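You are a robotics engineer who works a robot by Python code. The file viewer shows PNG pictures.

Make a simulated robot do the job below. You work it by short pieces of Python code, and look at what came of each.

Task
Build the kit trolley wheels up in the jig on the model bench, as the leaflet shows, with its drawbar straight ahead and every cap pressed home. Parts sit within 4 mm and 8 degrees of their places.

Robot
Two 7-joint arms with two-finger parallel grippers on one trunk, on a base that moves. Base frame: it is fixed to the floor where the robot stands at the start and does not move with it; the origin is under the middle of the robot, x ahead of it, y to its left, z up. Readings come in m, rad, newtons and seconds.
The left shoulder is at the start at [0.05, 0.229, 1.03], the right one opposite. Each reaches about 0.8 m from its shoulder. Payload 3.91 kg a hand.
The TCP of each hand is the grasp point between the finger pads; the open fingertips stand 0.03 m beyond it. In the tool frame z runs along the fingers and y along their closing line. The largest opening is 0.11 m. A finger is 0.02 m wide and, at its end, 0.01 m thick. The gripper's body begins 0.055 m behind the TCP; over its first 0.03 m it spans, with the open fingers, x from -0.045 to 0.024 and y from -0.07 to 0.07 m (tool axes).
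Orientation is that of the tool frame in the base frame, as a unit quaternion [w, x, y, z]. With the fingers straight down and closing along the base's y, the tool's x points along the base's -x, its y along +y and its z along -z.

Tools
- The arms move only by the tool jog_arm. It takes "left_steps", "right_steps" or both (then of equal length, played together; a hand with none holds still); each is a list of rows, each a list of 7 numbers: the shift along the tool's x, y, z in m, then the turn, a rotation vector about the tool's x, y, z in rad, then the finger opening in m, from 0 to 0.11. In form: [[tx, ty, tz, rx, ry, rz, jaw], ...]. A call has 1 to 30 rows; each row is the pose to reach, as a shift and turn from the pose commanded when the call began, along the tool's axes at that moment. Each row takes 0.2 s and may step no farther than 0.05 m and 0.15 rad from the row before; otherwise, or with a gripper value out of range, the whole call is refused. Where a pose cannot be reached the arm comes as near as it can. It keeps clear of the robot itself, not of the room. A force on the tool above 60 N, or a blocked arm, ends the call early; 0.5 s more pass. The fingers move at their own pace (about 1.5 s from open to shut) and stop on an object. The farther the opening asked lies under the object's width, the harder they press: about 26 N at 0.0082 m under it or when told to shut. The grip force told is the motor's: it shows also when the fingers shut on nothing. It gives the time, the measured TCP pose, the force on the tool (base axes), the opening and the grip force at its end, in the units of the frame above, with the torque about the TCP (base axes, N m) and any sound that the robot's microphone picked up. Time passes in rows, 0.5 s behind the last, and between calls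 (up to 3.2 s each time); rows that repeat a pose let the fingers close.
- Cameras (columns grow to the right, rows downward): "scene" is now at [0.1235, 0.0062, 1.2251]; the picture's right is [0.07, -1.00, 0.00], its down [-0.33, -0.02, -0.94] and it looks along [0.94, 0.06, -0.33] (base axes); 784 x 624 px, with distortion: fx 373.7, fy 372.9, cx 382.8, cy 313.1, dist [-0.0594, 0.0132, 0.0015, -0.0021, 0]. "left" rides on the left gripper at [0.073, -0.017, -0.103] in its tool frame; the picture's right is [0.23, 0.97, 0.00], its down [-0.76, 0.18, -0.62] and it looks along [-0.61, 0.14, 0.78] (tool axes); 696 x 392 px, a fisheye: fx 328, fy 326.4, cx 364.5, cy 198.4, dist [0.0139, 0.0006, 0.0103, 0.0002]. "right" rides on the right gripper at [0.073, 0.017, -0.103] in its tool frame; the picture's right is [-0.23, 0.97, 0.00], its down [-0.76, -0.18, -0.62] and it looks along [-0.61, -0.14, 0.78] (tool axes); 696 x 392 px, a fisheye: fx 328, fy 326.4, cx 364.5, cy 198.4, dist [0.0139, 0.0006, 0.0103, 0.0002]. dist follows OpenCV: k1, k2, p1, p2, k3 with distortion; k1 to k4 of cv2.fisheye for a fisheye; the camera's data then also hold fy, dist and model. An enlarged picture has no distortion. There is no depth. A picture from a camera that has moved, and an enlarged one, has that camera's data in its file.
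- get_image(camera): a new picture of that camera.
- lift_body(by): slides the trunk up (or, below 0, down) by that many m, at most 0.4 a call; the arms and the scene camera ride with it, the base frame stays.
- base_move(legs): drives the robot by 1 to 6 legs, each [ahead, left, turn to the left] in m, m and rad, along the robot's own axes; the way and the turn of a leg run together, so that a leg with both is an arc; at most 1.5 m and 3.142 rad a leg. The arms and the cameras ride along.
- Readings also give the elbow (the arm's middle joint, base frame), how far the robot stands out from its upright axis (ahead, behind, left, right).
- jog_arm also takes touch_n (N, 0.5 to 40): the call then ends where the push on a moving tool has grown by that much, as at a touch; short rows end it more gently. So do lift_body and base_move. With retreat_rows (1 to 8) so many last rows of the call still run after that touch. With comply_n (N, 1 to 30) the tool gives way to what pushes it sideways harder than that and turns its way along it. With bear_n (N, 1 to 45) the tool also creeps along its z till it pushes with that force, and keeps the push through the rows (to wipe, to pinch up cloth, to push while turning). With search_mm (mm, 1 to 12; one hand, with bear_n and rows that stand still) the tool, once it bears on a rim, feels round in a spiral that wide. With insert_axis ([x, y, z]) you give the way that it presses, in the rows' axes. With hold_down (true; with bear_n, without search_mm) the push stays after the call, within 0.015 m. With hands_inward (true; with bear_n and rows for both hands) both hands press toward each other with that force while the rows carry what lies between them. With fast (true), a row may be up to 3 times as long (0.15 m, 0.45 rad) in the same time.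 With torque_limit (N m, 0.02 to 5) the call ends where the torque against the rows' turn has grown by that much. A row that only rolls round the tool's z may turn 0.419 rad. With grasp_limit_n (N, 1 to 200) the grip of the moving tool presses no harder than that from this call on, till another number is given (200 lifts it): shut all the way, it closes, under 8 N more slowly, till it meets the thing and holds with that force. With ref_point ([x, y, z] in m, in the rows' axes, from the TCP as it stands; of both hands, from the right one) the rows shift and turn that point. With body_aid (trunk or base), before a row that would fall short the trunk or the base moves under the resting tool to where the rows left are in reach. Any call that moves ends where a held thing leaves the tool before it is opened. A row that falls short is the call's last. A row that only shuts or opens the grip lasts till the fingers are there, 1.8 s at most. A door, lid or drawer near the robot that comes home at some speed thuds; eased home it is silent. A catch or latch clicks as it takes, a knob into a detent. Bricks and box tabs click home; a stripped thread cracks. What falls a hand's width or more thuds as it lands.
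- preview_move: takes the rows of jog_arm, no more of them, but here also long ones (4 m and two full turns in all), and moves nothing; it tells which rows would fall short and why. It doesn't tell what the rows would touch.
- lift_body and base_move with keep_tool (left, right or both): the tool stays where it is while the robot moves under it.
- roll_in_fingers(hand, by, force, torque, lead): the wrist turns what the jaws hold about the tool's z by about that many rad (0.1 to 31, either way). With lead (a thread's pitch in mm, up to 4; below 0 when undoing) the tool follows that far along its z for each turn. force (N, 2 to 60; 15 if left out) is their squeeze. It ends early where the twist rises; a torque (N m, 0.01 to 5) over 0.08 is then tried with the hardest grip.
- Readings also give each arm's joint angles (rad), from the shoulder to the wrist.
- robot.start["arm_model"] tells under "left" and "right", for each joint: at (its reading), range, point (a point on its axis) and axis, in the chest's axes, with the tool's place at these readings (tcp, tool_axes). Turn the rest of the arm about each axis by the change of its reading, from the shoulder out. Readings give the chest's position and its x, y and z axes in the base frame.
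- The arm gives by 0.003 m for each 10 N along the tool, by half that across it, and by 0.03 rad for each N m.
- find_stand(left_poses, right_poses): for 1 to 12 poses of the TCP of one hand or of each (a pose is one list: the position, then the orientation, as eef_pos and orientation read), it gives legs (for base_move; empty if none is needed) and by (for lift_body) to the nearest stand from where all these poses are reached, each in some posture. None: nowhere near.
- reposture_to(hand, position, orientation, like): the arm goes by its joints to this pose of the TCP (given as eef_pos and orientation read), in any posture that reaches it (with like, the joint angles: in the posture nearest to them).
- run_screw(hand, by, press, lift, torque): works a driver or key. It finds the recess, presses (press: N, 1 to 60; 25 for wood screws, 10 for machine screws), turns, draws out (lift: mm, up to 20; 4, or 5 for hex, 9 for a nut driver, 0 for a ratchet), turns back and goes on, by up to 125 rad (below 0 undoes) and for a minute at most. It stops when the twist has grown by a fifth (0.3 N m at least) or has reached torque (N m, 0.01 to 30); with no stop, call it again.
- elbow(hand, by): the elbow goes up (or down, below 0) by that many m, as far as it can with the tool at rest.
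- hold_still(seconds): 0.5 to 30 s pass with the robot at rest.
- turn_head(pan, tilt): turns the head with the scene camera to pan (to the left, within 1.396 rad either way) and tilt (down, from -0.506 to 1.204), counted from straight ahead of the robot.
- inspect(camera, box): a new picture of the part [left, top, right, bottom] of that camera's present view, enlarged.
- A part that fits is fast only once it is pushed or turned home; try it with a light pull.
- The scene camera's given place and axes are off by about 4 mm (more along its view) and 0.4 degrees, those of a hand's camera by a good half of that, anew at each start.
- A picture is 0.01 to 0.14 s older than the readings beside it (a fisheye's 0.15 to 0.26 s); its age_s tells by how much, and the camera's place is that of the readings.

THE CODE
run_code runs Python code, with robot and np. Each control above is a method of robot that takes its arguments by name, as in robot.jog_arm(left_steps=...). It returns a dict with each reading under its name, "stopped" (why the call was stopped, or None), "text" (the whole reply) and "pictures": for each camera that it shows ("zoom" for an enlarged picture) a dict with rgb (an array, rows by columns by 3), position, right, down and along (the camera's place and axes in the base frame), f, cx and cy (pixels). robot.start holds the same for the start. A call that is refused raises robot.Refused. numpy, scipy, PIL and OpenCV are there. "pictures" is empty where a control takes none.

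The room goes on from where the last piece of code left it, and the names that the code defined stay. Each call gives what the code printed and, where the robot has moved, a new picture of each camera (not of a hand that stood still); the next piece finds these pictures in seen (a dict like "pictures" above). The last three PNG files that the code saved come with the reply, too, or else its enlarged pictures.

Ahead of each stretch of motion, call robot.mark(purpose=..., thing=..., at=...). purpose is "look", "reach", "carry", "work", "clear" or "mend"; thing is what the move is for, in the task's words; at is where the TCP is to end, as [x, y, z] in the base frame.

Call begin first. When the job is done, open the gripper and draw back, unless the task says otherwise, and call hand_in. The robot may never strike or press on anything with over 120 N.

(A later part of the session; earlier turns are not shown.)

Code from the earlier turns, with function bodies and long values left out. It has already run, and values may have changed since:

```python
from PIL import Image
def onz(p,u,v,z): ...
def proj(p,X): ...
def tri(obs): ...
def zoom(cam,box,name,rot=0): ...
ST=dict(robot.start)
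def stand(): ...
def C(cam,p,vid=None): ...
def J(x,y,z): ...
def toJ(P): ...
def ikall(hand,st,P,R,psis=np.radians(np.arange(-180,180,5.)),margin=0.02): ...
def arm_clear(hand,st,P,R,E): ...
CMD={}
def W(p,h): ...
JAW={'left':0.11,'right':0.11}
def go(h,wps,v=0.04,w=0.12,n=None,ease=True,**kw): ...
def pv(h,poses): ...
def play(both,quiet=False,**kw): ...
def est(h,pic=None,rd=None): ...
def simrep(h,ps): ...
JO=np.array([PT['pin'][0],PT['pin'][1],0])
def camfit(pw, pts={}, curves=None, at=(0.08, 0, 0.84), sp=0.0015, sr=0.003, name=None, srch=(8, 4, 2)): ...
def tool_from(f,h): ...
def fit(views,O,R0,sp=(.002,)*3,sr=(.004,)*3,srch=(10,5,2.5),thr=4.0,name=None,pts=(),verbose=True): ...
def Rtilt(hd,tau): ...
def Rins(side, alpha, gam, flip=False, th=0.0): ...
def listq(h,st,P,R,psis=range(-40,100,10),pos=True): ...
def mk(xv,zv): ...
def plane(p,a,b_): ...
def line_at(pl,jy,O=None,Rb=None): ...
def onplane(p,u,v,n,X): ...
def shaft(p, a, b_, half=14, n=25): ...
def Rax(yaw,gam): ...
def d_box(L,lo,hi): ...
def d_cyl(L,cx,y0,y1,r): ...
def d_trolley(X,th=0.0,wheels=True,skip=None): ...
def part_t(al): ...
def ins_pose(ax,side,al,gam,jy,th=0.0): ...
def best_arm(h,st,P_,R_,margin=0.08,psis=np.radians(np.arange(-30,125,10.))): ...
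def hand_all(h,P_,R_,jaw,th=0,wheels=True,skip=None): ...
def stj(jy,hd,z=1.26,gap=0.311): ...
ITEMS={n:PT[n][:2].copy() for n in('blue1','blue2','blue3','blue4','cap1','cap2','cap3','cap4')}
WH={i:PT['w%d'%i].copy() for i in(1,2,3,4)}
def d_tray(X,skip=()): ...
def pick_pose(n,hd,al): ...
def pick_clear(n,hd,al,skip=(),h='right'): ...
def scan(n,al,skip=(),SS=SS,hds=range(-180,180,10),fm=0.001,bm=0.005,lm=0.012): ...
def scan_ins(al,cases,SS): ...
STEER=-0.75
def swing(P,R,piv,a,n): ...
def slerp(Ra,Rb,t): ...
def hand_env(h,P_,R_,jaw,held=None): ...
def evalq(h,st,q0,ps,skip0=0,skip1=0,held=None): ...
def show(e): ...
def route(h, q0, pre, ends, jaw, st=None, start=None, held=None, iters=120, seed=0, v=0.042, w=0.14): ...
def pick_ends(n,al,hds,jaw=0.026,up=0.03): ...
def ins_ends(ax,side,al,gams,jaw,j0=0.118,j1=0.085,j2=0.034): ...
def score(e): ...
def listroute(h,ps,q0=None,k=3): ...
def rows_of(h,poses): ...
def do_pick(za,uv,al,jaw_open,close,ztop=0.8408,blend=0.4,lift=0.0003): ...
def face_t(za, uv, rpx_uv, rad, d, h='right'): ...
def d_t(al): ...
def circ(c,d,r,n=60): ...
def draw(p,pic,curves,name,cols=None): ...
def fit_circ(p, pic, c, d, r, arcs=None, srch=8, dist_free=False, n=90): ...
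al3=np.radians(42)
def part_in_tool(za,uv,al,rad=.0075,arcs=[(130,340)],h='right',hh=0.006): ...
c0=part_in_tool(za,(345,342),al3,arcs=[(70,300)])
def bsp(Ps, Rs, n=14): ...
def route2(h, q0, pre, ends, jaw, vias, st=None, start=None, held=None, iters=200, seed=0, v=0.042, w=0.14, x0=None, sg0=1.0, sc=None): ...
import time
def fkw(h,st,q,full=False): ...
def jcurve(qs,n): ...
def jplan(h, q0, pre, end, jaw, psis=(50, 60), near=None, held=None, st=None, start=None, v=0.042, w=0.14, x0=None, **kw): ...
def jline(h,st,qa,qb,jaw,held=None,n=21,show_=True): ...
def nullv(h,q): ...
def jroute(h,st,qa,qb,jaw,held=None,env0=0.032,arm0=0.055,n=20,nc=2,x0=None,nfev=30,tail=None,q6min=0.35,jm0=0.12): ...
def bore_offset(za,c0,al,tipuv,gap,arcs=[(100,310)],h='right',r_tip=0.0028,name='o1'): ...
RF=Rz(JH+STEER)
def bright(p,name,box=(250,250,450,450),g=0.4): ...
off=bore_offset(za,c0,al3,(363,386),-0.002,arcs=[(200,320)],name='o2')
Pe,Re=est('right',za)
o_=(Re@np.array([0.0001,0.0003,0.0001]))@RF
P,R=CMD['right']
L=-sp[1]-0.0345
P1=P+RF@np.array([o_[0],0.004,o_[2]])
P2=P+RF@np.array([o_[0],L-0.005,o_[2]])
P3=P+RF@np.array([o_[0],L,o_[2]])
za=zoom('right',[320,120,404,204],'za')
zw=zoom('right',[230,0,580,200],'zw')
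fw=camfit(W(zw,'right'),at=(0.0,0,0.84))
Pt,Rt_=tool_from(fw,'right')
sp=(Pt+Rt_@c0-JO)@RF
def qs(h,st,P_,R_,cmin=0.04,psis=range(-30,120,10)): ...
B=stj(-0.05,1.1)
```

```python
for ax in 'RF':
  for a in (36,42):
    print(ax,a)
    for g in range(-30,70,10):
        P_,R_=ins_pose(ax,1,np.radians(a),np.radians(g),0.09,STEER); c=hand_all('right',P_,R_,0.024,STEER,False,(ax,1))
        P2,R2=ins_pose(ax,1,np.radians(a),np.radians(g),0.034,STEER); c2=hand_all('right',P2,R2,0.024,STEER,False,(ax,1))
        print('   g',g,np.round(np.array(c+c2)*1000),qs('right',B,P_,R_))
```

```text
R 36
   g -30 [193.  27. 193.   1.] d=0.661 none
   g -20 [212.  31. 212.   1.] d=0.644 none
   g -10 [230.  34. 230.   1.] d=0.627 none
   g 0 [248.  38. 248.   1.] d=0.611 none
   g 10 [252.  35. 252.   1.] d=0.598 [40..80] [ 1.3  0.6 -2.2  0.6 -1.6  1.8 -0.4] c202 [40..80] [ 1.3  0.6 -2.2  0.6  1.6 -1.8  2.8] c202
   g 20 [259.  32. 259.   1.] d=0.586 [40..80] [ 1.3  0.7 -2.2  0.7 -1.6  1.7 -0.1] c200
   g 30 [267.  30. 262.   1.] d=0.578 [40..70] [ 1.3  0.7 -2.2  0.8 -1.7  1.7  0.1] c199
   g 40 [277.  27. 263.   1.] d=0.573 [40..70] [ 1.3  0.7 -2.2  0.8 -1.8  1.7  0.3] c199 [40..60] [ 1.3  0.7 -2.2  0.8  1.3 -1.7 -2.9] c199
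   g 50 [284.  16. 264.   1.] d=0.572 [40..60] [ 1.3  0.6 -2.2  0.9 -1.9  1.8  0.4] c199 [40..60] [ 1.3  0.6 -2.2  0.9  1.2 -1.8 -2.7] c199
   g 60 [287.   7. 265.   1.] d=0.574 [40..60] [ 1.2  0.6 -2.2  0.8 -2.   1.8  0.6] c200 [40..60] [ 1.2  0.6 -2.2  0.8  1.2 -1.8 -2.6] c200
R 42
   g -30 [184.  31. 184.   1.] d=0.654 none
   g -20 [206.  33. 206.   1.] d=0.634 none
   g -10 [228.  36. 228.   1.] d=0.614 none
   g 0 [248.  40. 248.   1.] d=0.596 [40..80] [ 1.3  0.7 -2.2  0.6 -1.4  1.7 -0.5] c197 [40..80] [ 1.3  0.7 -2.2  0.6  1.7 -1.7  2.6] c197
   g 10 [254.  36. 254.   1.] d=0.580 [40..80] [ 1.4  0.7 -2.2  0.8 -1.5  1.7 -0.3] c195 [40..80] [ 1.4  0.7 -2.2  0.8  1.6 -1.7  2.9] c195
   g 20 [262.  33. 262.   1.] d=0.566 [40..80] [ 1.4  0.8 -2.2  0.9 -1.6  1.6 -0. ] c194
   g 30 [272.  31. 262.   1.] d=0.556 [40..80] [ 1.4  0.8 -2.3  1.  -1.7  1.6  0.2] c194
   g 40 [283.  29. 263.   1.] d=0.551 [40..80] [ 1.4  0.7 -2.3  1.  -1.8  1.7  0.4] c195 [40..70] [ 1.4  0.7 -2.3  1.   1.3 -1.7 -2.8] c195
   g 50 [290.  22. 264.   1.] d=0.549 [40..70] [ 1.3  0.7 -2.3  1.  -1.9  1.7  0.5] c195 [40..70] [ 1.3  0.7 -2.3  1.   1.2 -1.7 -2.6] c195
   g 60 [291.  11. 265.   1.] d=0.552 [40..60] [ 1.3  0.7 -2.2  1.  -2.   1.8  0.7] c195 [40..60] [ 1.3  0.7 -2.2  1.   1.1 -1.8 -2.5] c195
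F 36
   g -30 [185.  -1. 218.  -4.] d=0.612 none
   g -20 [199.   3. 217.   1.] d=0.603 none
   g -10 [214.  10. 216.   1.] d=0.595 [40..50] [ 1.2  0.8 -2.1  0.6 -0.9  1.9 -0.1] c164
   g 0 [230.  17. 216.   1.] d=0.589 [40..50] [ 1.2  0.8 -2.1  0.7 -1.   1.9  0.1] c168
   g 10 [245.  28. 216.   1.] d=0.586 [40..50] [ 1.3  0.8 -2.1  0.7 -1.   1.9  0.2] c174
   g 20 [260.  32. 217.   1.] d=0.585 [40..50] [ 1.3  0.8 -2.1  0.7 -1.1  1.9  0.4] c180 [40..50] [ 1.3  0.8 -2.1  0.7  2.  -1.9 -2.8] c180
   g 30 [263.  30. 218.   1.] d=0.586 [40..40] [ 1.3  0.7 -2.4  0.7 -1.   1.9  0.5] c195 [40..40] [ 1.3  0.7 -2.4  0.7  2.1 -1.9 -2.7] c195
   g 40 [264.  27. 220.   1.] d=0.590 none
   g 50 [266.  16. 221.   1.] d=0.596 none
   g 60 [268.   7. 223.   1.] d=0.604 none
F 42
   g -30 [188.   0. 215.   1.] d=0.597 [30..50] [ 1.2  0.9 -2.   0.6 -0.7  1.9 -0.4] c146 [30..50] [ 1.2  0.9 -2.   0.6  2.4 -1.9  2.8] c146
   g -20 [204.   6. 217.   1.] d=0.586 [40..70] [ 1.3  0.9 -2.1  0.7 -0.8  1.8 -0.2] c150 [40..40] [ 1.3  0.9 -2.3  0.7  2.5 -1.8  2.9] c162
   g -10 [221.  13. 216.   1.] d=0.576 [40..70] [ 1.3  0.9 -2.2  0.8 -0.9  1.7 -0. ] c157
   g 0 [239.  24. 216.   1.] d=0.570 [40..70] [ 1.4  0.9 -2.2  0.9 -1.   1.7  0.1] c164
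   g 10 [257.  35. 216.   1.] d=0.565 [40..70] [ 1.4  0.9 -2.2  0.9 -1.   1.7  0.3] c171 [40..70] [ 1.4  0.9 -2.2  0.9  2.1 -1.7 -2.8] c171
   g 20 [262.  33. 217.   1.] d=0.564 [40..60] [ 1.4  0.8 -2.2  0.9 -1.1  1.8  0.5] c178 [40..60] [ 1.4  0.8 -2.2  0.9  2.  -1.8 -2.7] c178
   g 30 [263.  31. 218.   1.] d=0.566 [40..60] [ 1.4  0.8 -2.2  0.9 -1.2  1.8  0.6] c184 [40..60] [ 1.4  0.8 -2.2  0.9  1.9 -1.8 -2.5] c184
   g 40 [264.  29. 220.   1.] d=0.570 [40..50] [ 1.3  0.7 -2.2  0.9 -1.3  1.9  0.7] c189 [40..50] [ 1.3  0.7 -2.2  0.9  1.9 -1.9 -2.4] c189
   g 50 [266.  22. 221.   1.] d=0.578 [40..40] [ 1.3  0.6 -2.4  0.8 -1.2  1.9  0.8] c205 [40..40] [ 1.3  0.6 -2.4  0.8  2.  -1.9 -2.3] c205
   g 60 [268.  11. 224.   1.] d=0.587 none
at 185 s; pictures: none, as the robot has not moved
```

```python
A=stand()
for n,skip in (('blue2',()),('blue1',())):
  for a in (40,):
    print(n,a,skip)
    for hd in range(-180,180,10):
        c=pick_clear(n,np.radians(hd),np.radians(a),skip)
        if c[0]>0.002 and c[1]>0.005 and c[2]>0.012: print('   hd',hd,np.round(np.array(c)*1000),qs('right',A,*pick_pose(n,np.radians(hd),np.radians(a)),cmin=0.03))
for nm,st_ in (('B',B),('B2',stj(0.05,0.9)),('B3',stj(0.03,1.1)),('B4',stj(0.0,0.8)),('B5',stj(-0.1,1.3)),('B6',stj(0.1,0.6))):
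    print(nm)
    for hd in (-60,-50,-40,-30,-20,-10,0,10): print('   blue1',hd,qs('right',st_,*pick_pose('blue1',np.radians(hd),np.radians(38)),cmin=0.035))
    print('   RL',qs('right',st_,*ins_pose('R',1,np.radians(40),np.radians(20),0.09,STEER)));print('   FL',qs('right',st_,*ins_pose('F',1,np.radians(40),np.radians(15),0.09,STEER)))
```

```text
blue2 40 ()
   hd -160 [ 4. 33. 93.] d=0.645 none
   hd -150 [ 7. 33. 97.] d=0.639 none
   hd -140 [ 9. 33. 97.] d=0.630 none
   hd -130 [11. 31. 97.] d=0.619 none
   hd -120 [10. 31. 97.] d=0.605 none
   hd -110 [ 8. 31. 97.] d=0.590 [30..50] [ 1.1  1.  -2.   0.7 -1.4  1.5  2.7] c35 [30..50] [ 1.1  1.  -2.   0.7  1.7 -1.5 -0.5] c35
   hd -100 [ 5. 31. 97.] d=0.572 [40..60] [ 1.2  1.1 -2.   0.8 -1.5  1.5  2.7] c47 [40..60] [ 1.2  1.1 -2.   0.8  1.6 -1.5 -0.5] c47
   hd -60 [ 3. 31. 52.] d=0.494 [50..60] [ 1.4  1.2 -2.3  1.4 -2.   1.3  2.6] c41 [50..60] [ 1.4  1.2 -2.3  1.4  1.1 -1.3 -0.6] c41
   hd -50 [ 2. 32. 38.] d=0.475 [50..50] [ 1.4  1.3 -2.3  1.5 -2.1  1.2  2.6] c33 [50..50] [ 1.4  1.3 -2.3  1.5  1.  -1.2 -0.6] c33
   hd 30 [ 3. 34. 17.] d=0.431
   hd 40 [ 6. 29. 32.] d=0.444 [0..20] [ 2.7  1.4  2.3  1.6 -0.9 -0.4 -0.2] c34
   hd 50 [ 9. 27. 49.] d=0.459 [0..0] [-1.   1.9 -0.5  1.6  1.9  0.6 -2.9] c49 [0..30] [ 0.7  1.7 -1.8  1.6 -1.4 -0.3  0.1] c36
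   hd 60 [10. 33. 63.] d=0.477 [0..40] [ 1.4  1.8 -2.4  1.5  0.6  0.2 -2.3] c36 [0..40] [ 1.4  1.8 -2.4  1.5 -2.5 -0.2  0.9] c36
   hd 70 [11. 40. 77.] d=0.496 [10..30] [ 0.9  1.7 -2.   1.4  0.6  0.4 -2.3] c54 [10..30] [ 0.9  1.7 -2.   1.4 -2.5 -0.4  0.8] c54
   hd 80 [ 8. 44. 91.] d=0.516 [10..30] [ 1.1  1.6 -2.2  1.3  0.4  0.6 -2.2] c61 [10..30] [ 1.1  1.6 -2.2  1.3 -2.7 -0.6  0.9] c61
   hd 90 [ 5. 38. 97.] d=0.536 [30..50] [-1.   1.4  0.2  1.1 -0.2  0.8 -1.9] c41
   hd 100 [ 3. 33. 97.] d=0.556 [30..50] [-0.6  1.4 -0.2  1.  -0.3  0.9 -2. ] c42
   hd 150 [ 2. 33. 95.] d=0.631 none
blue1 40 ()
   hd -30 [ 3. 44. 20.] d=0.460
   hd 150 [ 3. 30. 86.] d=0.641 none
   hd 160 [ 3. 23. 78.] d=0.651 none
   hd 170 [ 3. 26. 73.] d=0.657 none
B
   blue1 -60 d=0.473 [0..30] [ 0.4  1.7 -1.5  1.5 -2.1  0.9  2.5] c48 [0..30] [ 0.4  1.7 -1.5  1.5  1.  -0.9 -0.6] c48
   blue1 -50 d=0.460 [0..20] [-0.1  1.7 -1.2  1.6 -2.3  0.7  2.6] c45 [0..20] [-0.1  1.7 -1.2  1.6  0.9 -0.7 -0.5] c45
   blue1 -40 d=0.451 [10..10] [ 2.7  1.4  2.1  1.6 -2.5  0.6  2.8] c39 [-10..10] [ 2.7  1.4  2.1  1.6  0.6 -0.6 -0.3] c39
   blue1 -30 d=0.445 [-10..-10] [ 2.2  1.2  2.4  1.6  0.1 -0.5  0.2] c35
   blue1 -20 d=0.443
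   blue1 -10 d=0.446
   blue1 0 d=0.453
   blue1 10 d=0.463
   RL d=0.573 [40..80] [ 1.4  0.7 -2.2  0.8 -1.6  1.7 -0.1] c196
   FL d=0.571 [40..60] [ 1.3  0.8 -2.2  0.9 -1.1  1.8  0.4] c175 [40..60] [ 1.3  0.8 -2.2  0.9  2.1 -1.8 -2.8] c175
B2
   blue1 -60 d=0.492 [20..30] [-0.6  1.7 -0.5  1.4 -2.1  0.8  2.4] c40 [20..30] [-0.6  1.7 -0.5  1.4  1.  -0.8 -0.8] c40
   blue1 -50 d=0.481 [10..20] [-0.7  1.7 -0.6  1.5 -2.3  0.6  2.5] c39 [10..20] [-0.7  1.7 -0.6  1.5  0.8 -0.6 -0.6] c39
   blue1 -40 d=0.473 [0..0] [-1.   1.9 -0.5  1.5  0.5 -0.4 -0.2] c44
   blue1 -30 d=0.469
   blue1 -20 d=0.470
   blue1 -10 d=0.475
   blue1 0 d=0.484
   blue1 10 d=0.496
   RL d=0.550 [50..80] [ 1.4  0.7 -2.3  1.  -1.7  1.6 -0. ] c219
   FL d=0.554 [50..60] [ 1.4  0.8 -2.3  1.  -1.2  1.7  0.4] c196 [50..60] [ 1.4  0.8 -2.3  1.   2.  -1.7 -2.8] c196
B3
   blue1 -60 d=0.487 [-10..30] [ 1.2  1.8 -2.3  1.4 -2.2  0.8  2.4] c43 [-10..30] [ 1.2  1.8 -2.3  1.4  0.9 -0.8 -0.8] c43
   blue1 -50 d=0.476 [-20..20] [ 0.9  1.8 -2.2  1.5 -2.4  0.6  2.5] c41 [-20..20] [ 0.9  1.8 -2.2  1.5  0.8 -0.6 -0.6] c41
   blue1 -40 d=0.470 [10..10] [ 0.5  1.8 -2.   1.5 -2.7  0.5  2.8] c36 [-30..10] [ 0.5  1.8 -2.   1.5  0.5 -0.5 -0.4] c36
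   blue1 -30 d=0.467 [-30..-10] [ 2.7  1.4  1.8  1.5 -0.1 -0.4  0.3] c35
   blue1 -20 d=0.469
   blue1 -10 d=0.476
   blue1 0 d=0.486
   blue1 10 d=0.499
   RL d=0.527 [50..80] [ 1.4  1.  -2.3  1.2 -1.7  1.6  0.1] c227
   FL d=0.533 [50..70] [ 1.4  1.1 -2.2  1.2 -1.2  1.7  0.4] c203 [50..70] [ 1.4  1.1 -2.2  1.2  2.  -1.7 -2.7] c203
B4
   blue1 -60 d=0.492
   blue1 -50 d=0.478
   blue1 -40 d=0.468
   blue1 -30 d=0.461
   blue1 -20 d=0.458
   blue1 -10 d=0.460
   blue1 0 d=0.465
   blue1 10 d=0.475
   RL d=0.598 [40..110] [ 1.3  0.3 -2.3  0.5 -1.6  1.7 -0.2] c201 [60..110] [ 1.3  0.4 -2.1  0.5  1.3 -1.7  2.9] c194
   FL d=0.597 [40..50] [ 1.3  0.4 -2.2  0.6 -1.1  1.9  0.2] c179
B5
   blue1 -60 d=0.470 [-10..40] [ 1.4  1.9 -2.4  1.5 -2.2  1.   2.4] c36 [-20..40] [ 1.4  1.9 -2.4  1.5  0.9 -1.  -0.7] c36
   blue1 -50 d=0.457 [-30..30] [ 1.2  1.9 -2.3  1.6 -2.3  0.8  2.5] c35 [-30..30] [ 1.2  1.9 -2.3  1.6  0.8 -0.8 -0.6] c35
   blue1 -40 d=0.447 [10..10] [ 0.5  1.8 -1.9  1.6 -2.5  0.6  2.8] c41 [-30..10] [ 0.5  1.8 -1.9  1.6  0.6 -0.6 -0.3] c41
   blue1 -30 d=0.441 [-30..-10] [ 2.7  1.4  1.9  1.7  0.2 -0.5  0.2] c35
   blue1 -20 d=0.439
   blue1 -10 d=0.442
   blue1 0 d=0.448
   blue1 10 d=0.459
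   RL d=0.572 [40..80] [ 1.3  0.9 -2.2  0.8 -1.6  1.7 -0.1] c193
   FL d=0.570 [40..60] [ 1.3  1.  -2.1  0.9 -1.1  1.8  0.4] c173 [40..60] [ 1.3  1.  -2.1  0.9  2.1 -1.8 -2.8] c173
B6
   blue1 -60 d=0.521
   blue1 -50 d=0.509
   blue1 -40 d=0.500
   blue1 -30 d=0.495
   blue1 -20 d=0.495
   blue1 -10 d=0.499
   blue1 0 d=0.507
   blue1 10 d=0.518
   RL d=0.581 [50..100] [ 1.4  0.3 -2.3  0.8 -1.7  1.6 -0.2] c226 [80..100] [ 1.2  0.4 -1.7  0.8  0.9 -1.8  2.9] c193
   FL d=0.587 [40..60] [ 1.4  0.4 -2.3  0.7 -1.2  1.8  0.2] c203
at 185 s; pictures: none, as the robot has not moved
```

```python
zb=zoom('scene',[0,380,380,624],'zb')
p0=robot.start['pictures']['scene']; Image.fromarray(p0['rgb']).resize((1176,936),Image.BICUBIC).save('o1.png'); print(p0['position'])
```

```text
[0.1235 0.0062 1.2251]
at 185 s; pictures: zb.png, o1.png
```

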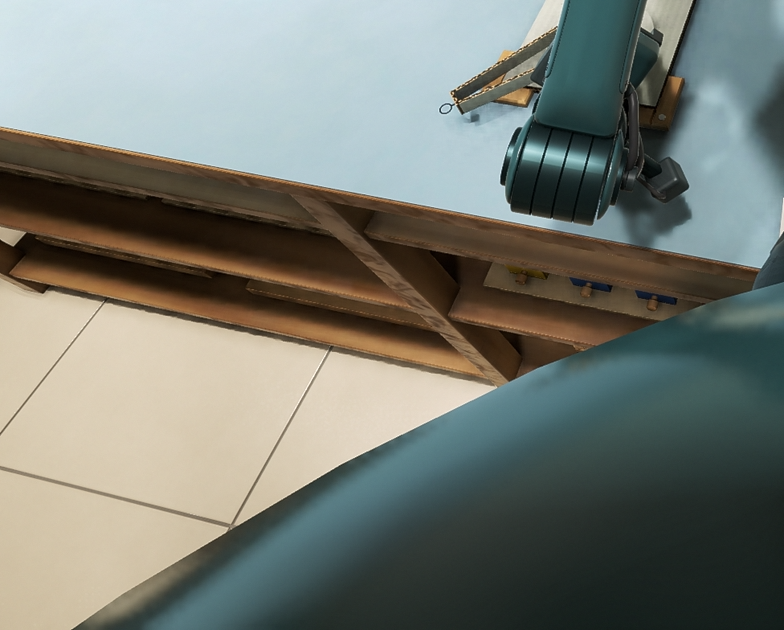

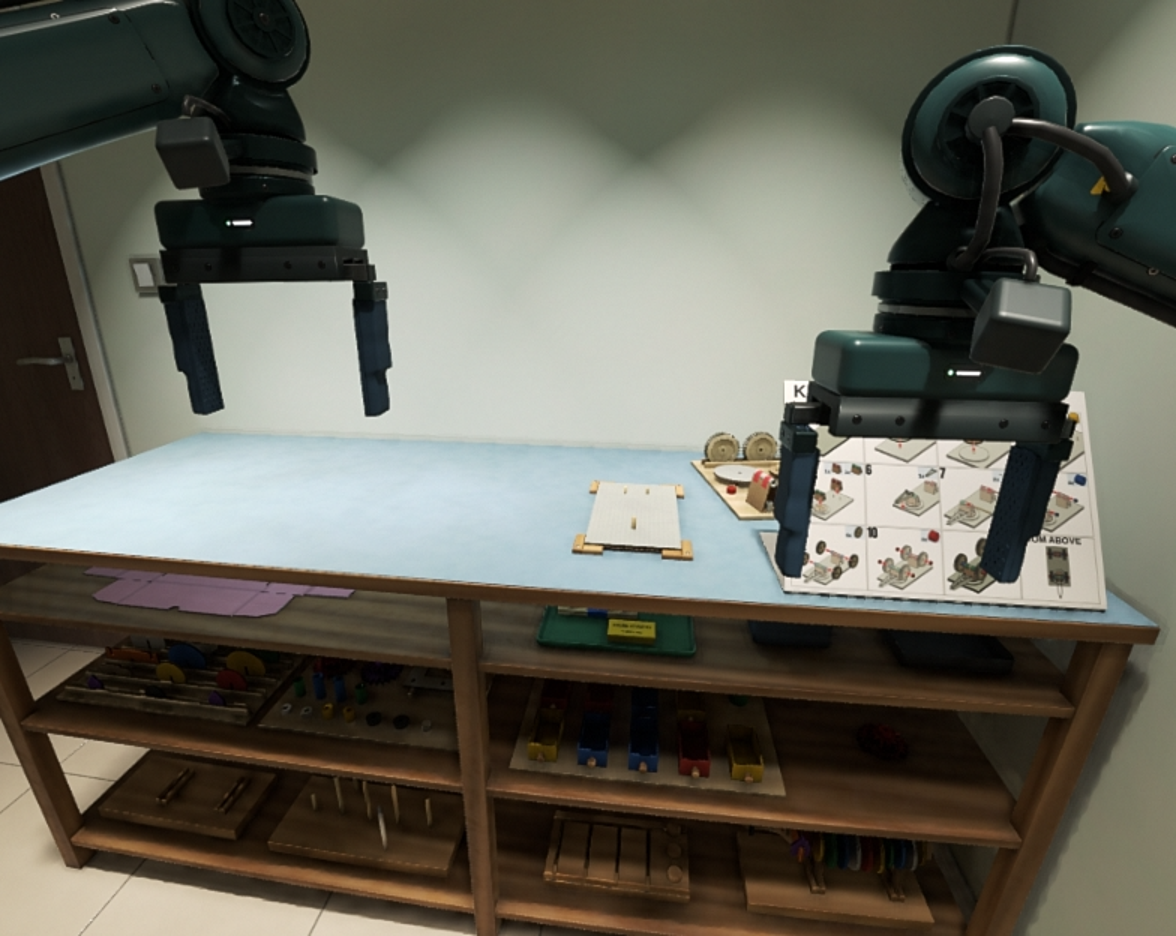

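```python
pA=C('scene',p0); pB=C('scene',zb); s=1/1.5
print('foot',toJ(onz(pA,81*s,867*s,0)),toJ(onz(pB,43,293,0)))
for nm,(a,b),(c,d) in [('low shelf',((78,836),(468,899)),((12,273),(490,376))),('mid shelf',((28,720),(458,779)),((40,232),(410,306))),('top edge',((10,545),(900,612)),((10,128),(740,265)))]:
    pl=[plane(pA,np.array(a)*s,np.array(b)*s),plane(pB,c,d)]; print(nm,line_at(pl,0.4))
X,e=tri([(pA,447*s,599*s),(pB,292,195)]); print('mid leg top-left',toJ(X),e)
print(toJ(onz(pA,478*s,935*s,0.03)))
print('base now',toJ([*stand()[:2],0]))
```

```text
foot [-0.1604  1.18    0.    ] [-0.1655  1.1734  0.    ]
low shelf [-0.1678  0.4     0.119 ]
mid shelf [-0.1667  0.4     0.4267]
top edge [-0.1816  0.4     0.8192]
mid leg top-left [-0.1762  0.252   0.7783] [0.010748583161093606, 0.010748583161093499]
[-0.1763  0.2601  0.03  ]
base now [-0.4889 -0.2972  0.    ]
at 185 s; pictures: none, as the robot has not moved
```

```python
src='''
AT=np.array([np.cos(0.138),np.sin(0.138),0]); ST_=np.array([-np.sin(0.138),np.cos(0.138),0]); RHO=0.052
def wheel_pose(i,beta,tau,flip=1,rho=RHO):
    # beta>0: wrist to the left; tau>0: wrist toward the robot; the wheel tips about its foot
    c=WH[i]+0.009*AT; foot=np.array([c[0],c[1],c[2]-0.04]); up=np.cos(tau)*np.array([0,0,1.])-np.sin(tau)*AT; a=np.cos(tau)*AT+np.sin(tau)*np.array([0,0,1.])
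    u=np.cos(beta)*up+np.sin(beta)*ST_; z=-u; y=flip*a
    return foot+0.04*up+rho*u,np.stack([np.cross(y,z),y,z],1)
def stq(jy,hd,z,jx=-0.477):
    p=J(jx,jy,0); return (p[0],p[1],hd,z)
def wreach(i,st,flip=1,dmax=0.602,cmin=0.035,betas=range(-30,31,10),taus=range(0,26,1),lift=0.03):
    for tau in taus:
        best=None
        for b in betas:
            P_,R_=wheel_pose(i,np.radians(b),np.radians(tau),flip)
            Q,E,PS,d=ikall('right',st,P_,R_,psis=np.radians(np.arange(-20,110,10.)),margin=0.1)
            if d>dmax or not len(Q): continue
            cl=np.array([arm_clear('right',st,P_,R_,e) for e in E]); k=cl.argmax()
            if cl[k]>cmin and (best is None or abs(b)<abs(best[1])): best=(tau,b,round(d,3),round(cl[k],3),round(np.degrees(PS[k])),np.round(Q[k],1))
        if best: return best
'''
open('h_w.py','w').write(src); exec(compile(src,'h_w.py','exec'))
for jy,hd in ((-0.38,1.2),(-0.3,1.3),(-0.2,1.3),(-0.1,1.2),(-0.1,1.35),(-0.03,1.2)):
    print('stand',jy,hd,np.round(stq(jy,hd,0)[:2],3))
    for i in (1,2,3,4):
        print('   w',i,[ (z,(lambda b:b and b[:5])(wreach(i,stq(jy,hd,z),betas=(-20,0,20)))) for z in (1.17,1.21,1.26)])
```

```text
stand -0.38 1.2 [ 0.47  -0.386]
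   w 1 [(1.17, (14, -20, np.float64(0.579), np.float64(0.054), 20)), (1.21, (11, 0, np.float64(0.6), np.float64(0.044), 50)), (1.26, (14, 0, np.float64(0.598), np.float64(0.08), 40))]
   w 2 [(1.17, (12, 0, np.float64(0.583), np.float64(0.056), 20)), (1.21, (10, 0, np.float64(0.599), np.float64(0.048), 50)), (1.26, (12, 0, np.float64(0.6), np.float64(0.079), 40))]
   w 3 [(1.17, (11, 0, np.float64(0.593), np.float64(0.047), 10)), (1.21, (11, 0, np.float64(0.599), np.float64(0.047), 50)), (1.26, (13, 0, np.float64(0.601), np.float64(0.082), 30))]
   w 4 [(1.17, (12, 20, np.float64(0.594), np.float64(0.038), 20)), (1.21, (12, 20, np.float64(0.601), np.float64(0.044), 40)), (1.26, (15, 20, np.float64(0.601), np.float64(0.076), 30))]
stand -0.3 1.3 [ 0.475 -0.306]
   w 1 [(1.17, (5, 0, np.float64(0.595), np.float64(0.044), 20)), (1.21, (5, 0, np.float64(0.6), np.float64(0.047), 50)), (1.26, (7, 0, np.float64(0.601), np.float64(0.079), 40))]
   w 2 [(1.17, (6, 0, np.float64(0.598), np.float64(0.042), 0)), (1.21, (6, 20, np.float64(0.6), np.float64(0.041), 50)), (1.26, (9, 0, np.float64(0.6), np.float64(0.084), 30))]
   w 3 [(1.17, (7, 20, np.float64(0.597), np.float64(0.038), 0)), (1.21, (8, 20, np.float64(0.599), np.float64(0.042), 50)), (1.26, (11, 20, np.float64(0.598), np.float64(0.081), 30))]
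   w 4 [(1.17, (12, 20, np.float64(0.596), np.float64(0.037), 0)), (1.21, (13, 20, np.float64(0.599), np.float64(0.056), 0)), (1.26, (16, 20, np.float64(0.6), np.float64(0.081), 10))]
stand -0.2 1.3 [ 0.482 -0.206]
   w 1 [(1.17, (2, 0, np.float64(0.599), np.float64(0.044), -20)), (1.21, (2, 20, np.float64(0.598), np.float64(0.045), 50)), (1.26, (4, 20, np.float64(0.601), np.float64(0.082), 30))]
   w 2 [(1.17, (3, 20, np.float64(0.597), np.float64(0.04), -20)), (1.21, (4, 20, np.float64(0.599), np.float64(0.042), 50)), (1.26, (7, 20, np.float64(0.598), np.float64(0.083), 30))]
   w 3 [(1.17, (8, 20, np.float64(0.598), np.float64(0.037), 0)), (1.21, (9, 20, np.float64(0.6), np.float64(0.056), 0)), (1.26, (12, 20, np.float64(0.6), np.float64(0.083), 10))]
   w 4 [(1.17, (18, 20, np.float64(0.594), np.float64(0.039), 0)), (1.21, (19, 20, np.float64(0.598), np.float64(0.053), -20)), (1.26, (22, 20, np.float64(0.601), np.float64(0.074), -10))]
stand -0.1 1.2 [ 0.489 -0.107]
   w 1 [(1.17, (0, 20, np.float64(0.594), np.float64(0.074), 10)), (1.21, (0, 20, np.float64(0.6), np.float64(0.058), 50)), (1.26, (3, 20, np.float64(0.599), np.float64(0.091), 30))]
   w 2 [(1.17, (3, 20, np.float64(0.602), np.float64(0.055), -20)), (1.21, (5, 20, np.float64(0.6), np.float64(0.043), 50)), (1.26, (8, 20, np.float64(0.599), np.float64(0.089), 20))]
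   w 3 [(1.17, (12, 20, np.float64(0.598), np.float64(0.041), -20)), (1.21, (13, 20, np.float64(0.601), np.float64(0.056), -10)), (1.26, (17, 20, np.float64(0.599), np.float64(0.083), 0))]
   w 4 [(1.17, None), (1.21, None), (1.26, None)]
stand -0.1 1.35 [ 0.489 -0.107]
   w 1 [(1.17, (0, 20, np.float64(0.594), np.float64(0.077), 0)), (1.21, (0, 20, np.float64(0.6), np.float64(0.077), 10)), (1.26, (3, 20, np.float64(0.598), np.float64(0.091), 20))]
   w 2 [(1.17, (5, 20, np.float64(0.598), np.float64(0.076), -20)), (1.21, (6, 20, np.float64(0.6), np.float64(0.087), -20)), (1.26, (9, 20, np.float64(0.6), np.float64(0.1), -10))]
   w 3 [(1.17, (15, 20, np.float64(0.597), np.float64(0.036), 20)), (1.21, (17, 20, np.float64(0.597), np.float64(0.045), 40)), (1.26, (20, 20, np.float64(0.6), np.float64(0.082), -20))]
   w 4 [(1.17, None), (1.21, None), (1.26, None)]
stand -0.03 1.2 [ 0.494 -0.037]
   w 1 [(1.17, (0, 20, np.float64(0.596), np.float64(0.077), -20)), (1.21, (1, 20, np.float64(0.598), np.float64(0.08), 50)), (1.26, (3, 20, np.float64(0.601), np.float64(0.091), 20))]
   w 2 [(1.17, (6, 20, np.float64(0.601), np.float64(0.084), -20)), (1.21, (8, 20, np.float64(0.6), np.float64(0.091), 0)), (1.26, (11, 20, np.float64(0.6), np.float64(0.103), 10))]
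   w 3 [(1.17, (18, 20, np.float64(0.599), np.float64(0.052), -20)), (1.21, (22, 20, np.float64(0.594), np.float64(0.075), -20)), (1.26, (24, 20, np.float64(0.602), np.float64(0.075), -20))]
   w 4 [(1.17, None), (1.21, None), (1.26, None)]
at 185 s; pictures: none, as the robot has not moved
```

```python
Cst=stq(-0.08,1.25,1.26,-0.481); al2=np.radians(39)
for g in (10,20,30): print('RL',g,qs('right',Cst,*ins_pose('R',1,al2,np.radians(g),0.10,STEER)))
for g in (0,10,20): print('FL',g,qs('right',Cst,*ins_pose('F',1,np.radians(41),np.radians(g),0.10,STEER)))
for hd in (-70,-60,-50): print('b1',hd,np.round(pick_clear('blue1',np.radians(hd),np.radians(41),('blue2',)),3),qs('right',Cst,*pick_pose('blue1',np.radians(hd),np.radians(41)),cmin=0.03))
P,R=CMD['right']; q0=np.array(ST['right_joint angles']); JAW['right']=0.024
pre=[(P+RF@np.array([0,-0.012,0.010]),R,0.026,0.012),(P+RF@np.array([0,-0.026,0.035]),R,0.026)]
t0=time.time(); print(np.round(pick_clear('blue2',np.radians(-103),al2),3))
cr=jplan('right',q0,pre,pick_ends('blue2',al2,[-103])[0],0.026,psis=(55,),near=np.array([1.2,1.1,-2,0.8,-1.5,1.5,2.7])); print(time.time()-t0)
JAW['right']=0.005
listroute('right',cr[3],k=3)
```

```text
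RL 10 d=0.580 [40..70] [ 1.3  0.8 -2.2  0.8 -1.5  1.7 -0.2] c198 [70..70] [ 1.1  0.9 -1.7  0.8  1.3 -1.8  2.9] c178
RL 20 d=0.568 [40..70] [ 1.3  0.9 -2.2  0.9 -1.6  1.7 -0. ] c198
RL 30 d=0.560 [40..70] [ 1.3  0.9 -2.2  1.  -1.7  1.7  0.2] c198
FL 0 d=0.566 [40..70] [ 1.3  1.1 -2.1  0.9 -1.   1.7  0.2] c167 [70..70] [ 1.   1.1 -1.6  0.9  1.9 -1.9 -2.9] c138
FL 10 d=0.562 [40..70] [ 1.3  1.  -2.2  0.9 -1.   1.7  0.3] c173 [40..70] [ 1.3  1.  -2.2  0.9  2.1 -1.7 -2.8] c173
FL 20 d=0.561 [40..60] [ 1.3  1.  -2.2  0.9 -1.1  1.8  0.5] c179 [40..60] [ 1.3  1.  -2.2  0.9  2.  -1.8 -2.7] c179
b1 -70 [0.    0.035 0.081] d=0.475 [0..30] [ 1.1  1.7 -2.2  1.5 -2.   1.   2.6] c66 [0..30] [ 1.1  1.7 -2.2  1.5  1.1 -1.  -0.5] c66
b1 -60 [0.003 0.036 0.067] d=0.458 [10..40] [ 1.4  1.9 -2.5  1.6 -2.3  1.   2.5] c37 [-10..40] [ 1.4  1.9 -2.5  1.6  0.8 -1.  -0.6] c37
b1 -50 [0.004 0.039 0.053] d=0.445 [10..30] [ 1.2  1.9 -2.3  1.6 -2.4  0.9  2.6] c36 [-10..30] [ 1.2  1.9 -2.3  1.6  0.7 -0.9 -0.5] c36
[0.006 0.033 0.097]
jroute cost 1.54 env 0.023 arm 0.055 len 0.37 qend [ 1.2   1.21 -1.78  1.01 -1.66  1.65  2.73]
   ('blue2', -103) 55 score 86.9 n=47 arm=0.038 armend=0.038 env=0.018 err=0.0 jm=0.051 jmend=0.314 dq=0.108 psi=59.104 q=[ 1.057  1.085 -1.769  0.821 -1.619  1.534  2.688] q4=0.821 q6=1.534
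43.645668506622314
0 [ 0.918 -0.079  0.901] z [ 0.85  0.18 -0.5 ] q [ 1.49  0.51 -2.51  1.97 -2.6   1.73 -1.2 ] psi 53 arm 0.071 env 0.003
3 [ 0.913 -0.095  0.939] z [ 0.85  0.09 -0.52] q [ 1.55  0.6  -2.42  2.09 -2.5   1.82 -1.09] psi 59 arm 0.074 env 0.018
6 [ 0.936 -0.1    0.952] z [ 0.81 -0.09 -0.58] q [ 1.54  0.72 -2.28  2.03 -2.36  1.83 -0.89] psi 65 arm 0.066 env 0.034
9 [ 0.958 -0.108  0.963] z [ 0.74 -0.23 -0.63] q [ 1.53  0.82 -2.16  1.97 -2.25  1.84 -0.67] psi 69 arm 0.060 env 0.051
12 [ 0.979 -0.118  0.971] z [ 0.65 -0.35 -0.68] q [ 1.51  0.9  -2.05  1.9  -2.15  1.84 -0.43] psi 73 arm 0.056 env 0.071
15 [ 0.999 -0.131  0.976] z [ 0.54 -0.44 -0.72] q [ 1.5   0.97 -1.97  1.83 -2.06  1.84 -0.16] psi 75 arm 0.055 env 0.077
18 [ 1.019 -0.145  0.977] z [ 0.43 -0.5  -0.75] q [ 1.47  1.03 -1.91  1.75 -1.98  1.83  0.12] psi 76 arm 0.054 env 0.083
21 [ 1.037 -0.16   0.976] z [ 0.32 -0.54 -0.77] q [ 1.45  1.08 -1.86  1.67 -1.92  1.83  0.41] psi 77 arm 0.054 env 0.086
24 [ 1.055 -0.176  0.972] z [ 0.22 -0.57 -0.79] q [ 1.42  1.11 -1.82  1.58 -1.86  1.82  0.71] psi 77 arm 0.056 env 0.089
27 [ 1.072 -0.194  0.966] z [ 0.14 -0.59 -0.79] q [ 1.39  1.14 -1.8   1.49 -1.82  1.8   1.03] psi 76 arm 0.058 env 0.087
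30 [ 1.088 -0.214  0.957] z [ 0.06 -0.61 -0.79] q [ 1.36  1.16 -1.78  1.4  -1.78  1.78  1.34] psi 75 arm 0.062 env 0.079
33 [ 1.103 -0.234  0.947] z [-0.01 -0.61 -0.79] q [ 1.32  1.18 -1.77  1.31 -1.75  1.76  1.66] psi 73 arm 0.067 env 0.066
36 [ 1.118 -0.257  0.937] z [-0.06 -0.62 -0.78] q [ 1.28  1.19 -1.77  1.22 -1.72  1.74  1.98] psi 71 arm 0.071 env 0.057
39 [ 1.133 -0.28   0.927] z [-0.1  -0.62 -0.78] q [ 1.24  1.2  -1.77  1.13 -1.7   1.7   2.31] psi 68 arm 0.071 env 0.054
42 [ 1.148 -0.306  0.917] z [-0.13 -0.62 -0.78] q [ 1.2   1.21 -1.77  1.04 -1.68  1.67  2.63] psi 66 arm 0.069 env 0.048
45 [ 1.152 -0.314  0.893] z [-0.14 -0.61 -0.78] q [ 1.14  1.17 -1.77  0.95 -1.65  1.6   2.72] psi 62 arm 0.058 env 0.027
46 [ 1.152 -0.314  0.889] z [-0.14 -0.61 -0.78] q [ 1.13  1.16 -1.77  0.94 -1.65  1.59  2.72] psi 62 arm 0.056 env 0.023
at 185 s; pictures: none, as the robot has not moved
```

```python
JAW['right']=0.024
pre=[(P-0.018*R[:,2],R,0.026,0.012),(P-0.034*R[:,2]+[0,0,0.014],R,0.026)]
cr=jplan('right',q0,pre,pick_ends('blue2',al2,[-103])[0],0.026,psis=(55,),near=np.array([1.2,1.1,-2,0.8,-1.5,1.5,2.7]),x0=cr[1],nfev=15)
JAW['right']=0.005; ps=cr[3]
listroute('right',ps,k=4); pv('right',[(P,R,0.024)]+ps[:25])
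```

```text
jroute cost 1.60 env 0.032 arm 0.055 len 0.40 qend [ 1.13  1.22 -1.68  1.01 -1.71  1.67  2.73]
   ('blue2', -103) 55 score 76.2 n=47 arm=0.033 armend=0.033 env=0.031 err=0.0 jm=0.056 jmend=0.316 dq=0.111 psi=62.567 q=[ 1.006  1.089 -1.669  0.821 -1.674  1.558  2.686] q4=0.821 q6=1.558
0 [ 0.916 -0.077  0.901] z [ 0.85  0.18 -0.5 ] q [ 1.49  0.51 -2.51  1.96 -2.59  1.73 -1.2 ] psi 53 arm 0.072 env 0.004
4 [ 0.904 -0.079  0.944] z [ 0.84  0.07 -0.53] q [ 1.53  0.58 -2.35  2.06 -2.46  1.85 -1.02] psi 63 arm 0.080 env 0.031
8 [ 0.93  -0.081  0.967] z [ 0.8  -0.11 -0.59] q [ 1.51  0.72 -2.16  2.   -2.33  1.88 -0.71] psi 70 arm 0.071 env 0.053
12 [ 0.96  -0.092  0.982] z [ 0.7  -0.27 -0.66] q [ 1.49  0.84 -2.    1.93 -2.21  1.89 -0.37] psi 75 arm 0.064 env 0.075
16 [ 0.99  -0.11   0.988] z [ 0.57 -0.4  -0.72] q [ 1.46  0.94 -1.88  1.84 -2.1   1.9  -0.02] psi 78 arm 0.059 env 0.086
20 [ 1.019 -0.134  0.987] z [ 0.42 -0.5  -0.76] q [ 1.42  1.02 -1.79  1.73 -2.    1.89  0.36] psi 80 arm 0.056 env 0.098
24 [ 1.046 -0.162  0.979] z [ 0.26 -0.56 -0.78] q [ 1.37  1.09 -1.73  1.61 -1.91  1.87  0.75] psi 80 arm 0.054 env 0.096
28 [ 1.07  -0.193  0.967] z [ 0.12 -0.6  -0.79] q [ 1.32  1.14 -1.69  1.48 -1.84  1.84  1.15] psi 79 arm 0.056 env 0.084
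32 [ 1.093 -0.225  0.952] z [ 0.   -0.61 -0.79] q [ 1.26  1.18 -1.67  1.35 -1.78  1.81  1.56] psi 76 arm 0.062 env 0.071
36 [ 1.115 -0.259  0.937] z [-0.08 -0.61 -0.78] q [ 1.21  1.2  -1.66  1.22 -1.74  1.76  1.98] psi 73 arm 0.068 env 0.058
40 [ 1.137 -0.291  0.923] z [-0.13 -0.61 -0.78] q [ 1.16  1.21 -1.66  1.1  -1.72  1.72  2.4 ] psi 70 arm 0.067 env 0.051
44 [ 1.152 -0.314  0.902] z [-0.14 -0.61 -0.78] q [ 1.1   1.19 -1.67  0.98 -1.7   1.65  2.73] psi 66 arm 0.058 env 0.036
46 [ 1.152 -0.314  0.889] z [-0.14 -0.61 -0.78] q [ 1.07  1.16 -1.67  0.94 -1.69  1.62  2.72] psi 65 arm 0.051 env 0.023
every row is in reach
at 185 s; pictures: scene
```

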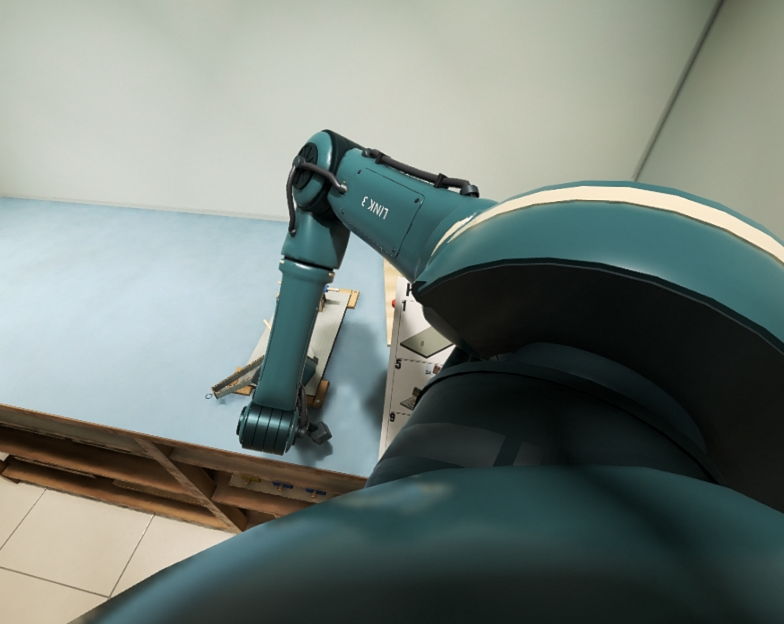

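```python
robot.mark(purpose='clear',thing='blue spacer on the front axle',at=[float(x) for x in pre[-1][0]])
r=play({'right':[(P,R,0.024)]+ps[:5]})
Pg,Rg=pick_pose('blue2',np.radians(-103),al2)
robot.mark(purpose='reach',thing='blue spacer on the tray',at=[float(x) for x in Pg])
r=play({'right':ps[5:33]})
o=simrep('right',ps[33:]+[(Pg,Rg,0.026)])
if o[:,8].min()>0.025:
    r=play({'right':ps[33:]})
    za=zoom('right',[300,90,420,210],'za'); zj=zoom('scene',[190,270,370,435],'zj')
    print(proj(W(za,'right'),[*ITEMS['blue2'],0.8408]))
```

```text
right P=[ 0.9057 -0.079   0.9462] w=0.0259 g=0.0 F=[-0.3, -0.4, 0.2] T=[0.02, -0.01, 0.02] q=[ 1.53  0.58 -2.35  2.05 -2.46  1.84 -1.02] psi=62 armclr=0.082 zc=1.263 cmd=[ 0.9038 -0.0785  0.9443] dP=[ 1.9 -0.5  1.9] dR=[-0.003 -0.001  0.002]
right P=[ 1.092  -0.2242  0.952 ] w=0.0259 g=0.0 F=[0.0, -0.6, 0.0] T=[0.02, 0.02, -0.03] q=[ 1.29  1.17 -1.72  1.35 -1.77  1.79  1.56] psi=76 armclr=0.060 zc=1.265 cmd=[ 1.0934 -0.2252  0.9524] dP=[-1.4  1.  -0.4] dR=[ 0.002 -0.003  0.003]
sim n=15 end q=[ 1.03  1.08 -1.72  0.81 -1.64  1.54  2.68] psi 61..74 end 61  min arm 0.036 hand 0.070 err 0.0001
right P=[ 1.1521 -0.3137  0.8897] w=0.0259 g=0.1 F=[0.3, -1.2, 0.4] T=[-0.01, 0.0, 0.02] q=[ 1.09  1.15 -1.71  0.92 -1.67  1.6   2.71] psi=65 armclr=0.053 zc=1.266 cmd=[ 1.1524 -0.3144  0.8892] dP=[-0.3  0.7  0.5] dR=[0.    0.    0.003]
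[[395.1863 461.9453]]
at 196 s; pictures: scene, right, za.png, zj.png
```

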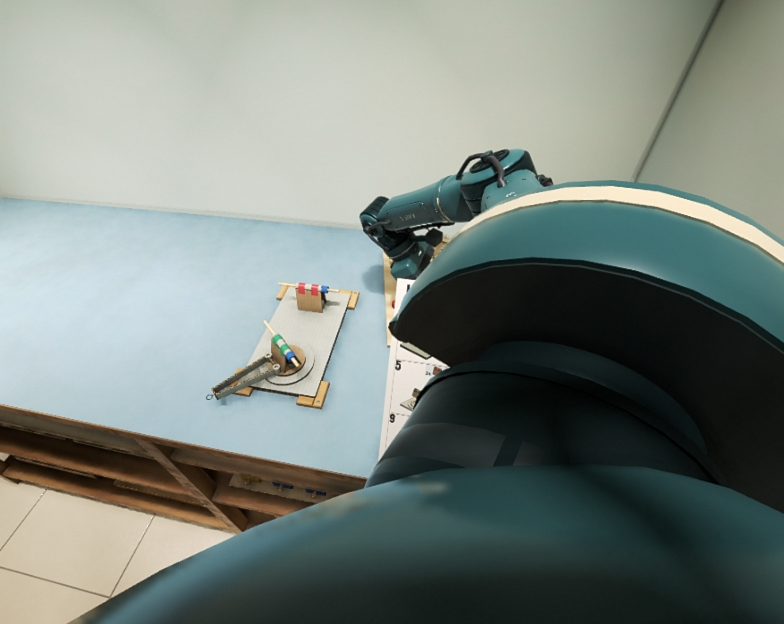

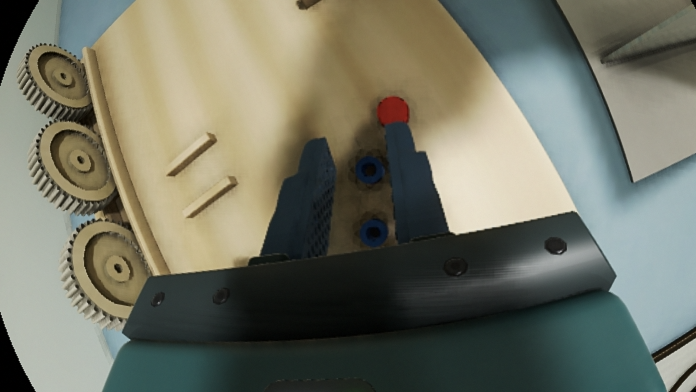

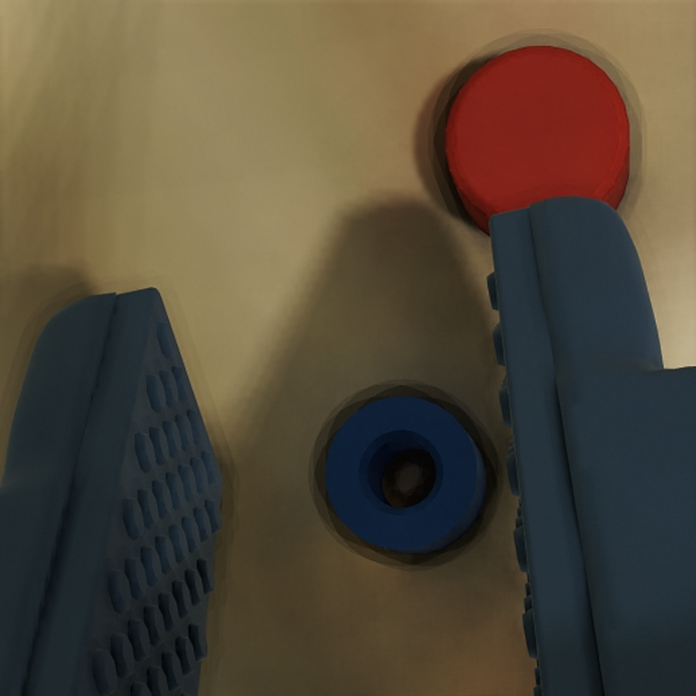

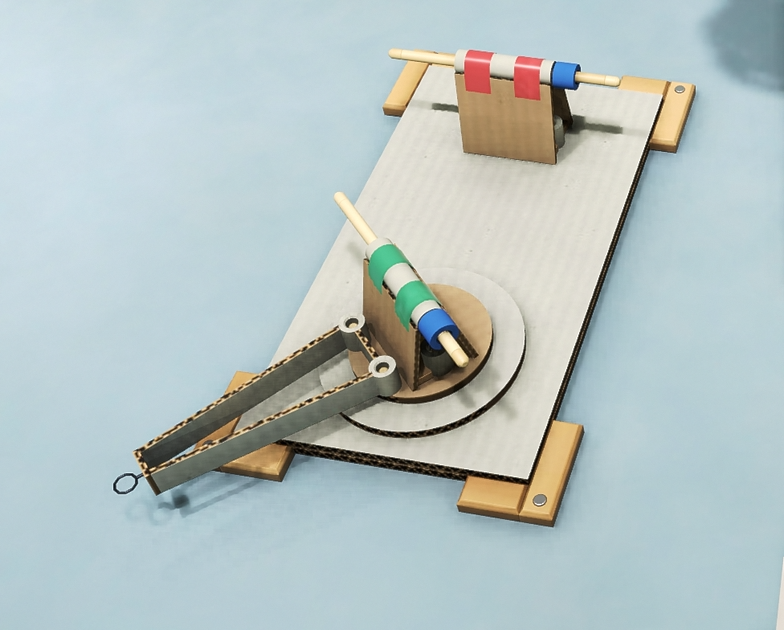

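```python
zwh=zoom('right',[10,30,190,330],'zwh'); WHP=[W(zwh,'right')]
pw=W(za,'right'); c=onz(pw,400,470,0.8408); cn,rn,e=fit_circ(pw,za,c,np.array([0,0,-1.]),.0075,[(130,340)]); print(c,cn,rn,e,proj(pw,cn), 'z by size',pw['position'][2]+(cn[2]-pw['position'][2])*0.0075/rn)
print('cap3',onz(pw,537,133,0.8405),ITEMS['cap3'])
uv=proj(pw,cn)[0]
r=do_pick(za,uv,al2,0.026,True,lift=-0.0003)
za=zoom('right',[310,110,410,210],'za')
```

```text
[ 1.1497 -0.3243  0.8408] [ 1.1498 -0.324   0.8408] 0.007485455015548452 0.23914866897542594 [[400.5735 472.5609]] z by size 0.8404526996406546
cap3 [ 1.1248 -0.3489  0.8405] [ 1.1247 -0.3499]
part [ 1.1498 -0.324   0.8408] move [ 0.0004  0.0008 -0.0305]
right P=[ 1.1521 -0.3147  0.8587] w=0.0259 g=0.0 F=[-0.4, -0.2, 0.1] T=[0.01, 0.0, -0.01] q=[ 1.02  1.07 -1.71  0.79 -1.64  1.54  2.67] psi=62 armclr=0.032 zc=1.266 cmd=[ 1.1527 -0.3136  0.8587] dP=[-0.6 -1.1 -0. ] dR=[0.002 0.001 0.002]
at 198 s; pictures: scene, right, zwh.png, za.png
```

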